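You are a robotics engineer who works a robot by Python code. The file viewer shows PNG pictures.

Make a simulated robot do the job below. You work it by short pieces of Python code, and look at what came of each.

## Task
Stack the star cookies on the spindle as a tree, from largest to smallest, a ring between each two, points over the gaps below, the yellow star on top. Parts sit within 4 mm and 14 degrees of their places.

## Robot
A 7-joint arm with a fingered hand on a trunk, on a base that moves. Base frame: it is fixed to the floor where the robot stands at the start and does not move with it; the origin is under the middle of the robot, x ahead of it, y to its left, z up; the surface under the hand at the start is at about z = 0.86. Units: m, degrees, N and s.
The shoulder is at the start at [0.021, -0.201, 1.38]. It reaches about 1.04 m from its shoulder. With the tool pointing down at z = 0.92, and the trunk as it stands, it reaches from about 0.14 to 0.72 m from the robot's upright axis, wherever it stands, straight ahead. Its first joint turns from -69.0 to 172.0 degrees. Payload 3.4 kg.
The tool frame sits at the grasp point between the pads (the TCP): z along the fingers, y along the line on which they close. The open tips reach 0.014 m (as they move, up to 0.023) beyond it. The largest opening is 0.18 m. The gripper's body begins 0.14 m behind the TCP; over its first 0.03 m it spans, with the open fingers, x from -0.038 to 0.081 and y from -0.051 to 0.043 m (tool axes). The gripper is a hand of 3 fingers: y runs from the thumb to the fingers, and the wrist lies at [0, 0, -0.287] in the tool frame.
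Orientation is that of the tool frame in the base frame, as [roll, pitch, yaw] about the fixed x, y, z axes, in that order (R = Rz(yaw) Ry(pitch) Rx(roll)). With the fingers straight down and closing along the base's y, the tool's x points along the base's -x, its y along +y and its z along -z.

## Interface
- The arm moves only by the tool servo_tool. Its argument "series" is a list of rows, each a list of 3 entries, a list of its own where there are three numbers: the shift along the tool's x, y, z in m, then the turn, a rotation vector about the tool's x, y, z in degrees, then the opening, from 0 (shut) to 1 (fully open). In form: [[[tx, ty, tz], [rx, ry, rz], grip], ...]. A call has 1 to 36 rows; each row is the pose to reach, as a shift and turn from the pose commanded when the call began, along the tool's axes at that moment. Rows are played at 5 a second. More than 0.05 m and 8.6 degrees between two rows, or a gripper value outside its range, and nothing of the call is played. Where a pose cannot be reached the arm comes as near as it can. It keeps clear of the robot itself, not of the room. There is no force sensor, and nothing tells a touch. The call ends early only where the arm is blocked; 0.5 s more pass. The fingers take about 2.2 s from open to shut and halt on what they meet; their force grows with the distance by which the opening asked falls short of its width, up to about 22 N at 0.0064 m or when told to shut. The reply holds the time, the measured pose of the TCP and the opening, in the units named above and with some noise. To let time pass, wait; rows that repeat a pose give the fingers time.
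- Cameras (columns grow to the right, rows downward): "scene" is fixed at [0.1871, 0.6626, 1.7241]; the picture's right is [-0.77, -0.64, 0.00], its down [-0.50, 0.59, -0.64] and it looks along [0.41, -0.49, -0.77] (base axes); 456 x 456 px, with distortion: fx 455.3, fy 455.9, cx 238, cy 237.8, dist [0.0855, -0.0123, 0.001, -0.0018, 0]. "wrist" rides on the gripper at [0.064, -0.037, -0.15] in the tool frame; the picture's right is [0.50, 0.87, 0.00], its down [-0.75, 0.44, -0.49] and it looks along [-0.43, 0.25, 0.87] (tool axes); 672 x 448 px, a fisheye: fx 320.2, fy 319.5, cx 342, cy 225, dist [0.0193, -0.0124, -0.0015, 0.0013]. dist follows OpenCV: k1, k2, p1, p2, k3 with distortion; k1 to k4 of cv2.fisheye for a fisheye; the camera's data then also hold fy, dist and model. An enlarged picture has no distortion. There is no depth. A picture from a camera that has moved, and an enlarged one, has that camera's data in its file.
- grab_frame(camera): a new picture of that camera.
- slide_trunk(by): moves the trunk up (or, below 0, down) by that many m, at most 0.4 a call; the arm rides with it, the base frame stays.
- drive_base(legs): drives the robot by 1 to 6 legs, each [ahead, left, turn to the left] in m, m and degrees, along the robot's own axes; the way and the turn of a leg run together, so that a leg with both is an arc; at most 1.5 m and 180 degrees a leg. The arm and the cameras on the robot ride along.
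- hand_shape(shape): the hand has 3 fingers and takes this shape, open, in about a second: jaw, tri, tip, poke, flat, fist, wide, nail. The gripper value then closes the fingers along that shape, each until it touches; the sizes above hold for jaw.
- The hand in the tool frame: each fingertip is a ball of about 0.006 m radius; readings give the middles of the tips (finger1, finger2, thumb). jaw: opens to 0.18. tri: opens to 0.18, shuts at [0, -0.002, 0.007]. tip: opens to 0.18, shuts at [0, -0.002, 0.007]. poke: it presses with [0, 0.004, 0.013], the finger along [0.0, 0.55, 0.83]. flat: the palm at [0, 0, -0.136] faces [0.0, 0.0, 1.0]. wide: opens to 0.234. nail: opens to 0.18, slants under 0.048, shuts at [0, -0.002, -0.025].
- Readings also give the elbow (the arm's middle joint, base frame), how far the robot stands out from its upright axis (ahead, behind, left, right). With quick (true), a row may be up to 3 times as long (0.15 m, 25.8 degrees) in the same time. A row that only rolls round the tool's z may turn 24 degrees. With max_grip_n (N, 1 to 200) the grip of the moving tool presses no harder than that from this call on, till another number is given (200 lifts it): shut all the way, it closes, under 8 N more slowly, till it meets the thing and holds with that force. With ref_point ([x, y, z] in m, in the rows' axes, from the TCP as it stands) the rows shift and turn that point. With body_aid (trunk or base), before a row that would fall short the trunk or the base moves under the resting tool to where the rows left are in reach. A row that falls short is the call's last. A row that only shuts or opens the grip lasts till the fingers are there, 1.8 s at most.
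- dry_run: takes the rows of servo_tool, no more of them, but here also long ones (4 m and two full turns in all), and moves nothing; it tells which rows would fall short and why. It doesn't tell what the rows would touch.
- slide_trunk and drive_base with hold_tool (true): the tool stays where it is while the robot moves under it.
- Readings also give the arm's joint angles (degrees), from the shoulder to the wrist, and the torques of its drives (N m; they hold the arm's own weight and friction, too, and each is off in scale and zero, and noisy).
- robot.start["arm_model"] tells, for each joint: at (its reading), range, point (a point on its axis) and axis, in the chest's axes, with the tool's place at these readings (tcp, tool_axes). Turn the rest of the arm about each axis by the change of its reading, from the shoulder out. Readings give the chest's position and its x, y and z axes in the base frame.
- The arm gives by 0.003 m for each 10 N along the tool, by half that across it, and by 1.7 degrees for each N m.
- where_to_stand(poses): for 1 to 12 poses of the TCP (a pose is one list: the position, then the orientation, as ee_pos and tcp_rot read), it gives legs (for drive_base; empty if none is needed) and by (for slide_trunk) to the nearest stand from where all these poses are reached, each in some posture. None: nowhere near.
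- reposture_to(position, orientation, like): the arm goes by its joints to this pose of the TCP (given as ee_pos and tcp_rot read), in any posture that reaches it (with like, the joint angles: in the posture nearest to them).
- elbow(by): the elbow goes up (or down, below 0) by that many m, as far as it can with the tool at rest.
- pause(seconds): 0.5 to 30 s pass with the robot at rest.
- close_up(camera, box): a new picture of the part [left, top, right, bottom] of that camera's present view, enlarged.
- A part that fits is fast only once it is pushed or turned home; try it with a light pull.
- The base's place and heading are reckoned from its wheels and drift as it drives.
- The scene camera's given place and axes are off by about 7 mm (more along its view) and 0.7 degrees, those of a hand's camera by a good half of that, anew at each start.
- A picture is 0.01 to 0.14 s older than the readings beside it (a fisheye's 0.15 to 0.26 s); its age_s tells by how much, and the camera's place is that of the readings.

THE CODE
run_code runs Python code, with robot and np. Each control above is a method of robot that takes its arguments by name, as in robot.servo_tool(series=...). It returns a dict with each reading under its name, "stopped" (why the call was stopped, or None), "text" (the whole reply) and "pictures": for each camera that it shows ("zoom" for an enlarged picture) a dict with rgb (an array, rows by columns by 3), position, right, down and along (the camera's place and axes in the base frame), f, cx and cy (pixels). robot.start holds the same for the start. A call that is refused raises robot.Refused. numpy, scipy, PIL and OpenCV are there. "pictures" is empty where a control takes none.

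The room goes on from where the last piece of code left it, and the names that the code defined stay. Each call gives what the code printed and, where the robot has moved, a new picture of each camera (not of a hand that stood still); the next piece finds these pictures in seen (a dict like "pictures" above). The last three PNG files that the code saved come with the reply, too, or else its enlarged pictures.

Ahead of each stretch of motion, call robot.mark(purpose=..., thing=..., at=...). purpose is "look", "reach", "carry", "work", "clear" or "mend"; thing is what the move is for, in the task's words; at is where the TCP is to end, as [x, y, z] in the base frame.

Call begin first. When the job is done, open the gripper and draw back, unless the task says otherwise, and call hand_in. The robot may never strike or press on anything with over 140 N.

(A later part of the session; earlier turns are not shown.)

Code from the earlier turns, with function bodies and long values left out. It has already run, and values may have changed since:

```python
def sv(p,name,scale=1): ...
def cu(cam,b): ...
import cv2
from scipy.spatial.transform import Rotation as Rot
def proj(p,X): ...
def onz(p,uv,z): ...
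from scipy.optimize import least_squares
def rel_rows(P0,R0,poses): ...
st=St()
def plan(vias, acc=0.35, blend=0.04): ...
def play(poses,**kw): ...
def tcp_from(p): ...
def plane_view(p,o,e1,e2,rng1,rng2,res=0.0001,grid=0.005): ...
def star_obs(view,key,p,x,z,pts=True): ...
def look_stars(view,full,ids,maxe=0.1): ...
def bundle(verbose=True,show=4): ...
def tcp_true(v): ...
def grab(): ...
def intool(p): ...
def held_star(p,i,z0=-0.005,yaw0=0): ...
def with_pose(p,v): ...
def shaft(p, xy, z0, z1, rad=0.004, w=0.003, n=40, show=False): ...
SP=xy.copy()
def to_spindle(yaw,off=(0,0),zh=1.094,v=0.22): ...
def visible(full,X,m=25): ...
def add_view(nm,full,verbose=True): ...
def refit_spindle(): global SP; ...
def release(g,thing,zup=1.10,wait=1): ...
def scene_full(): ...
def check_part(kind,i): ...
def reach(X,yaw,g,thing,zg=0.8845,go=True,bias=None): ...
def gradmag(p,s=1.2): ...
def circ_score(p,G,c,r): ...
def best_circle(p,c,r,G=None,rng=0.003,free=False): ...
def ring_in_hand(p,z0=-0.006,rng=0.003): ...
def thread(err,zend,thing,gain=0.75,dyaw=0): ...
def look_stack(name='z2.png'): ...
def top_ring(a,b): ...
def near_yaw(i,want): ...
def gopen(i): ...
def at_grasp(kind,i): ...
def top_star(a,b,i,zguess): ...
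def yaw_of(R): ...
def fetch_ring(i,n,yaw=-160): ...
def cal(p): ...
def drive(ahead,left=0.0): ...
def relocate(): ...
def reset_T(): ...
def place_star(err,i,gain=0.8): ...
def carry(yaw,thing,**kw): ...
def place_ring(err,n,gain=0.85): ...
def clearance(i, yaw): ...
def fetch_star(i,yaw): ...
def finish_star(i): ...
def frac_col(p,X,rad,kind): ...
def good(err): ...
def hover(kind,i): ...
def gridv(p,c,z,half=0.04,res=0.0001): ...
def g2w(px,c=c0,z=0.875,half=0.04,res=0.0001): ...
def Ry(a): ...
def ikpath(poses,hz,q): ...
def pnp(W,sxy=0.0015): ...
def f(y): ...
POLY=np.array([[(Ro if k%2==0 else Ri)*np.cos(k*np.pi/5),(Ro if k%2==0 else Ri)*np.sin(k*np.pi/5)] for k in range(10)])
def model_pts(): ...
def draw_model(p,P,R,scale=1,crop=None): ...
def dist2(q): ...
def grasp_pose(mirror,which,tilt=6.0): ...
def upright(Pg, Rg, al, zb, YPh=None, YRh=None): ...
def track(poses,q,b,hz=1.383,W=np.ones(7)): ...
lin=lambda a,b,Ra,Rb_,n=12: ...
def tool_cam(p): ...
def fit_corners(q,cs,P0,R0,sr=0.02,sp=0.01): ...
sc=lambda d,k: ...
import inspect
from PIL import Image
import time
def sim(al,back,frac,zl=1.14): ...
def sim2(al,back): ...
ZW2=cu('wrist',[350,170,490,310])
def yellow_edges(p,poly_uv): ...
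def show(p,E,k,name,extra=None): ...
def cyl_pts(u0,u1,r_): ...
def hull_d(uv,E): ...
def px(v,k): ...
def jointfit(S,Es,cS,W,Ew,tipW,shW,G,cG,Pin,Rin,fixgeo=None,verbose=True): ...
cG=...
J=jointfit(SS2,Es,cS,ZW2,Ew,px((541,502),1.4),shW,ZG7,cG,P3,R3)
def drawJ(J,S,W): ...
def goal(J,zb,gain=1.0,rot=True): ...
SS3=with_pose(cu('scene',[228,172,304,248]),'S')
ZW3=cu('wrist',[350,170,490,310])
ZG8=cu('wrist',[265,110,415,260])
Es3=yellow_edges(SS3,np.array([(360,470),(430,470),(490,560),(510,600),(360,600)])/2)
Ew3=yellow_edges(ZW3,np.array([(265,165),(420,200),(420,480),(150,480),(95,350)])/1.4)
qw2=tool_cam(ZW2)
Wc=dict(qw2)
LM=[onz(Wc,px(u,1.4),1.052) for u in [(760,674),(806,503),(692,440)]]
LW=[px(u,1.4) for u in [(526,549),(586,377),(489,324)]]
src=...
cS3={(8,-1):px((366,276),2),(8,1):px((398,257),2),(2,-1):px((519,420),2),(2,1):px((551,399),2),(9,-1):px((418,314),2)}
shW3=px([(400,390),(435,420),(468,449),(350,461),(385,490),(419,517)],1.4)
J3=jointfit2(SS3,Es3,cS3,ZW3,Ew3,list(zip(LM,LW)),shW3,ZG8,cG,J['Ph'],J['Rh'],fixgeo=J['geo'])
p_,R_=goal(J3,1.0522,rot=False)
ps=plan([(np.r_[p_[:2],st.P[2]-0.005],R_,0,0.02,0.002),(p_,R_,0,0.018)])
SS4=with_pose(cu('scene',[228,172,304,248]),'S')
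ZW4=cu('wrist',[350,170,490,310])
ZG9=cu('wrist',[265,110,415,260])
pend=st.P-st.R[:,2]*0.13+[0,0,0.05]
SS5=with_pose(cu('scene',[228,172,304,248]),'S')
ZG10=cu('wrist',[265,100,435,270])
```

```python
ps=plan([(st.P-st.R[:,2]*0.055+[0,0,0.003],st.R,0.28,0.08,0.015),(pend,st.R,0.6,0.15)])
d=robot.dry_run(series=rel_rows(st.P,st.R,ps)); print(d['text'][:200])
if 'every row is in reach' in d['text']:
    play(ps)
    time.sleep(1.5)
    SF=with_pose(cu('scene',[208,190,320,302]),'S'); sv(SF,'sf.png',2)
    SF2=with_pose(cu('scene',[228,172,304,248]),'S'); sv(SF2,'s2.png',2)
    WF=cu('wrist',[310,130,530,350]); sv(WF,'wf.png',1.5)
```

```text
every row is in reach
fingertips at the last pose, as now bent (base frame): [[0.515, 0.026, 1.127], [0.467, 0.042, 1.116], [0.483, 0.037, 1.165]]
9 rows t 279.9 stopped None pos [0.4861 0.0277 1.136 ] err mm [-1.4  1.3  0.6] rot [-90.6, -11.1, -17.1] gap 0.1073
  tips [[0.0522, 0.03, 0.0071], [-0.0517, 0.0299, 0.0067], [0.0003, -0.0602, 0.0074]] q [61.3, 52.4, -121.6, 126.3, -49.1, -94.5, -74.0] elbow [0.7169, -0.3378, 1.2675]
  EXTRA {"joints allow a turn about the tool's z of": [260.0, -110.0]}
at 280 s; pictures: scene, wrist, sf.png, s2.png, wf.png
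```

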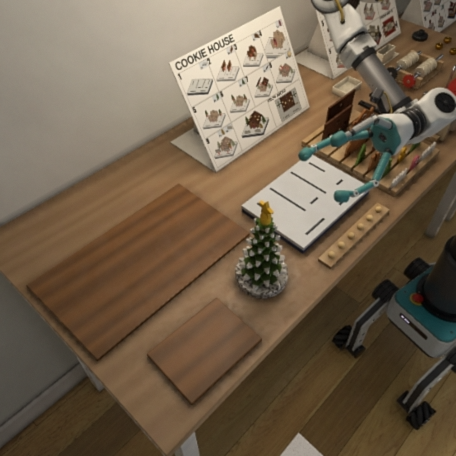

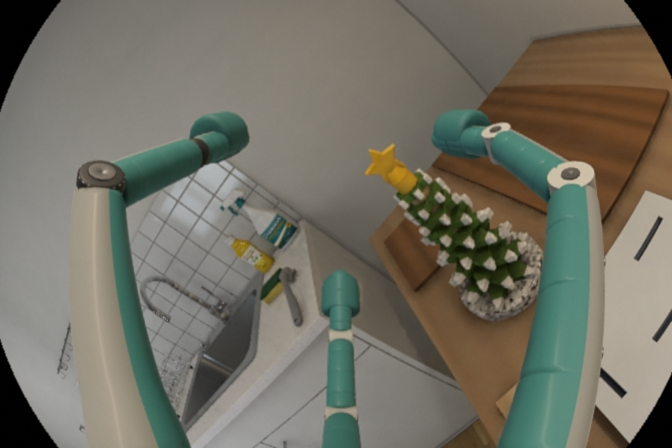

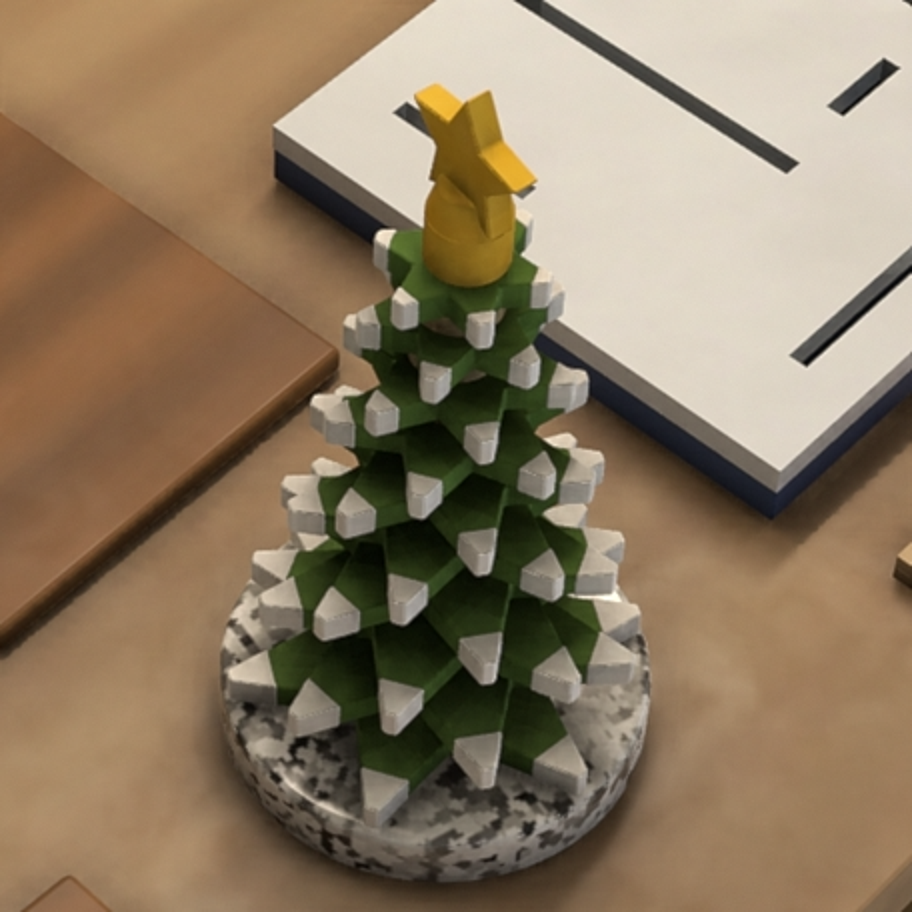

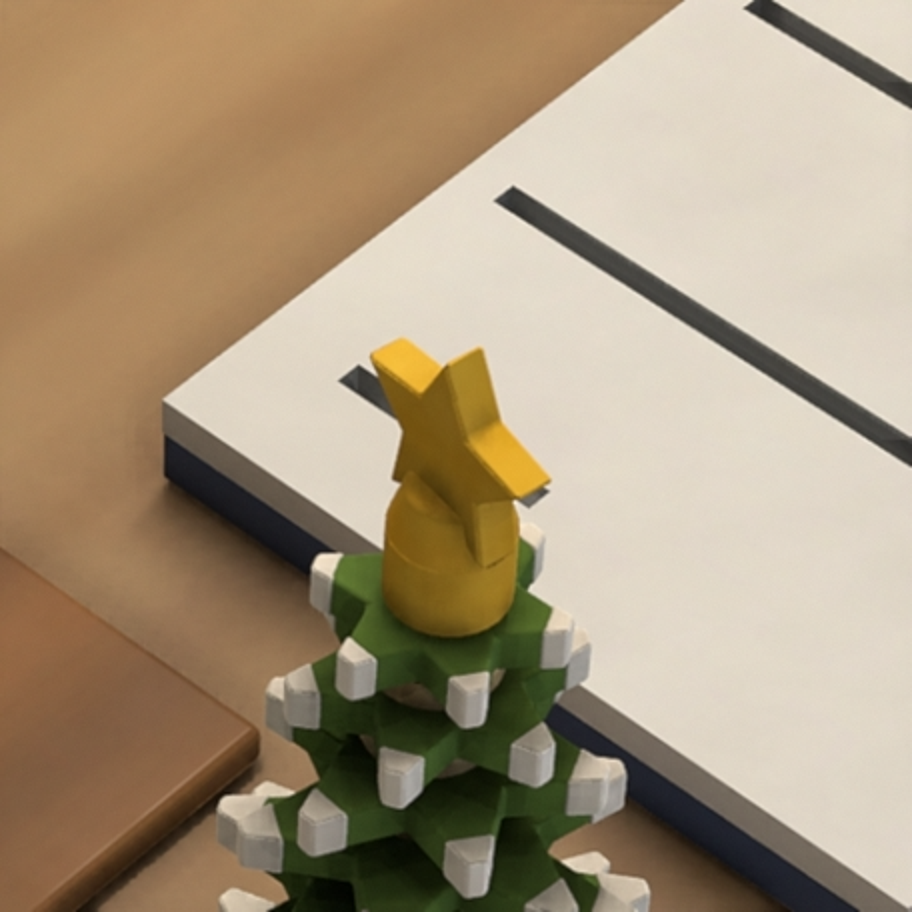

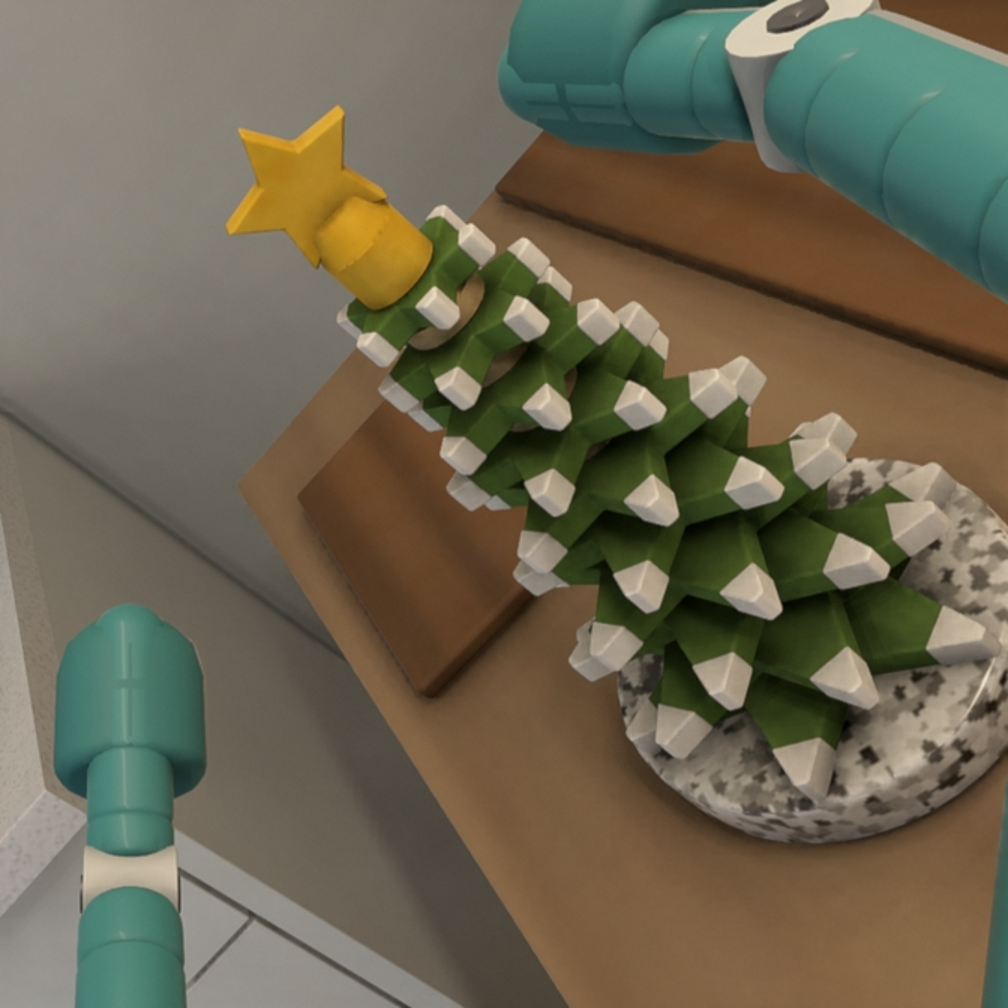

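```python
EsF=yellow_edges(SF2,np.array([(360,560),(540,560),(540,660),(360,660)])/2)
cF={(8,-1):px((371,355),2),(8,1):px((403,338),2),(2,-1):px((518,499),2),(2,1):px((551,481),2),(0,-1):px((449,364),2),(0,1):px((483,347),2),(1,-1):px((467,441),2),(1,1):px((500,421),2)}
rs,ub,s_,th=J['geo']
def ff(y):
    Rw=Rot.from_rotvec(y[3:]).as_matrix()@J3['Rw']; B=np.r_[SP,1.0515]+y[:3]; Pw=B-Rw@[ub,0,0]
    return np.r_[y[:2]/0.001,y[2]/0.01,y[3:]/0.2,(hull_d(proj(SF2,Pw+cyl_pts(ub,ub+0.016,rs)@Rw.T),EsF)+0.4)/1.2,np.concatenate([(proj(SF2,Pw+Rw@np.r_[POLY[k]*s_,sg*th/2])-uv)/1.2 for (k,sg),uv in cF.items()])]
s=least_squares(ff,np.zeros(6),x_scale=1e-3,loss='soft_l1'); Rw=Rot.from_rotvec(s.x[3:]).as_matrix()@J3['Rw']
print('socket offset mm',(s.x[:3]*1e3).round(2),'tilt deg',np.degrees(np.arccos(Rw[2,0])).round(2),'res',np.abs(s.fun[6:]).max().round(2))
now=robot.grab_frame(camera='scene')['pictures']['scene']['rgb']
both=np.hstack([robot.start['pictures']['scene']['rgb'],now])
Image.fromarray(cv2.resize(both,None,fx=2,fy=2,interpolation=cv2.INTER_CUBIC)).save('cmp.png')
```

```text
socket offset mm [-0.75  0.21  1.19] tilt deg 0.7 res 0.89
at 280 s; pictures: cmp.png
```

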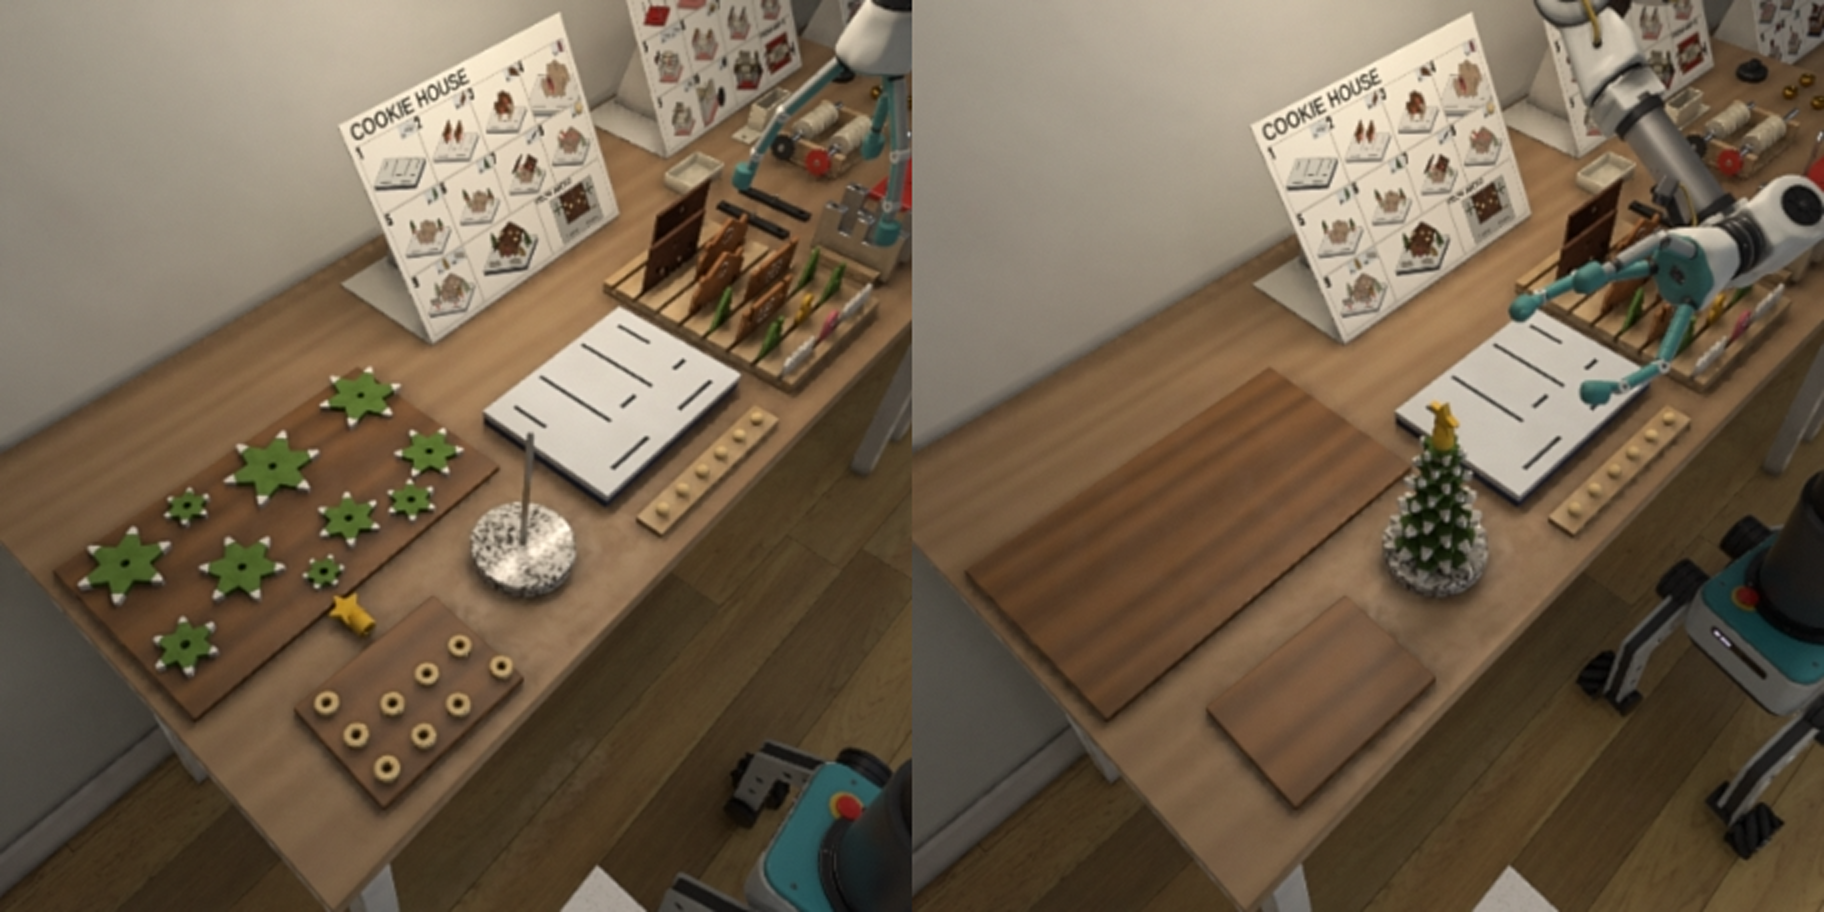

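Request:
hand_in()

```text
Handed in.
```

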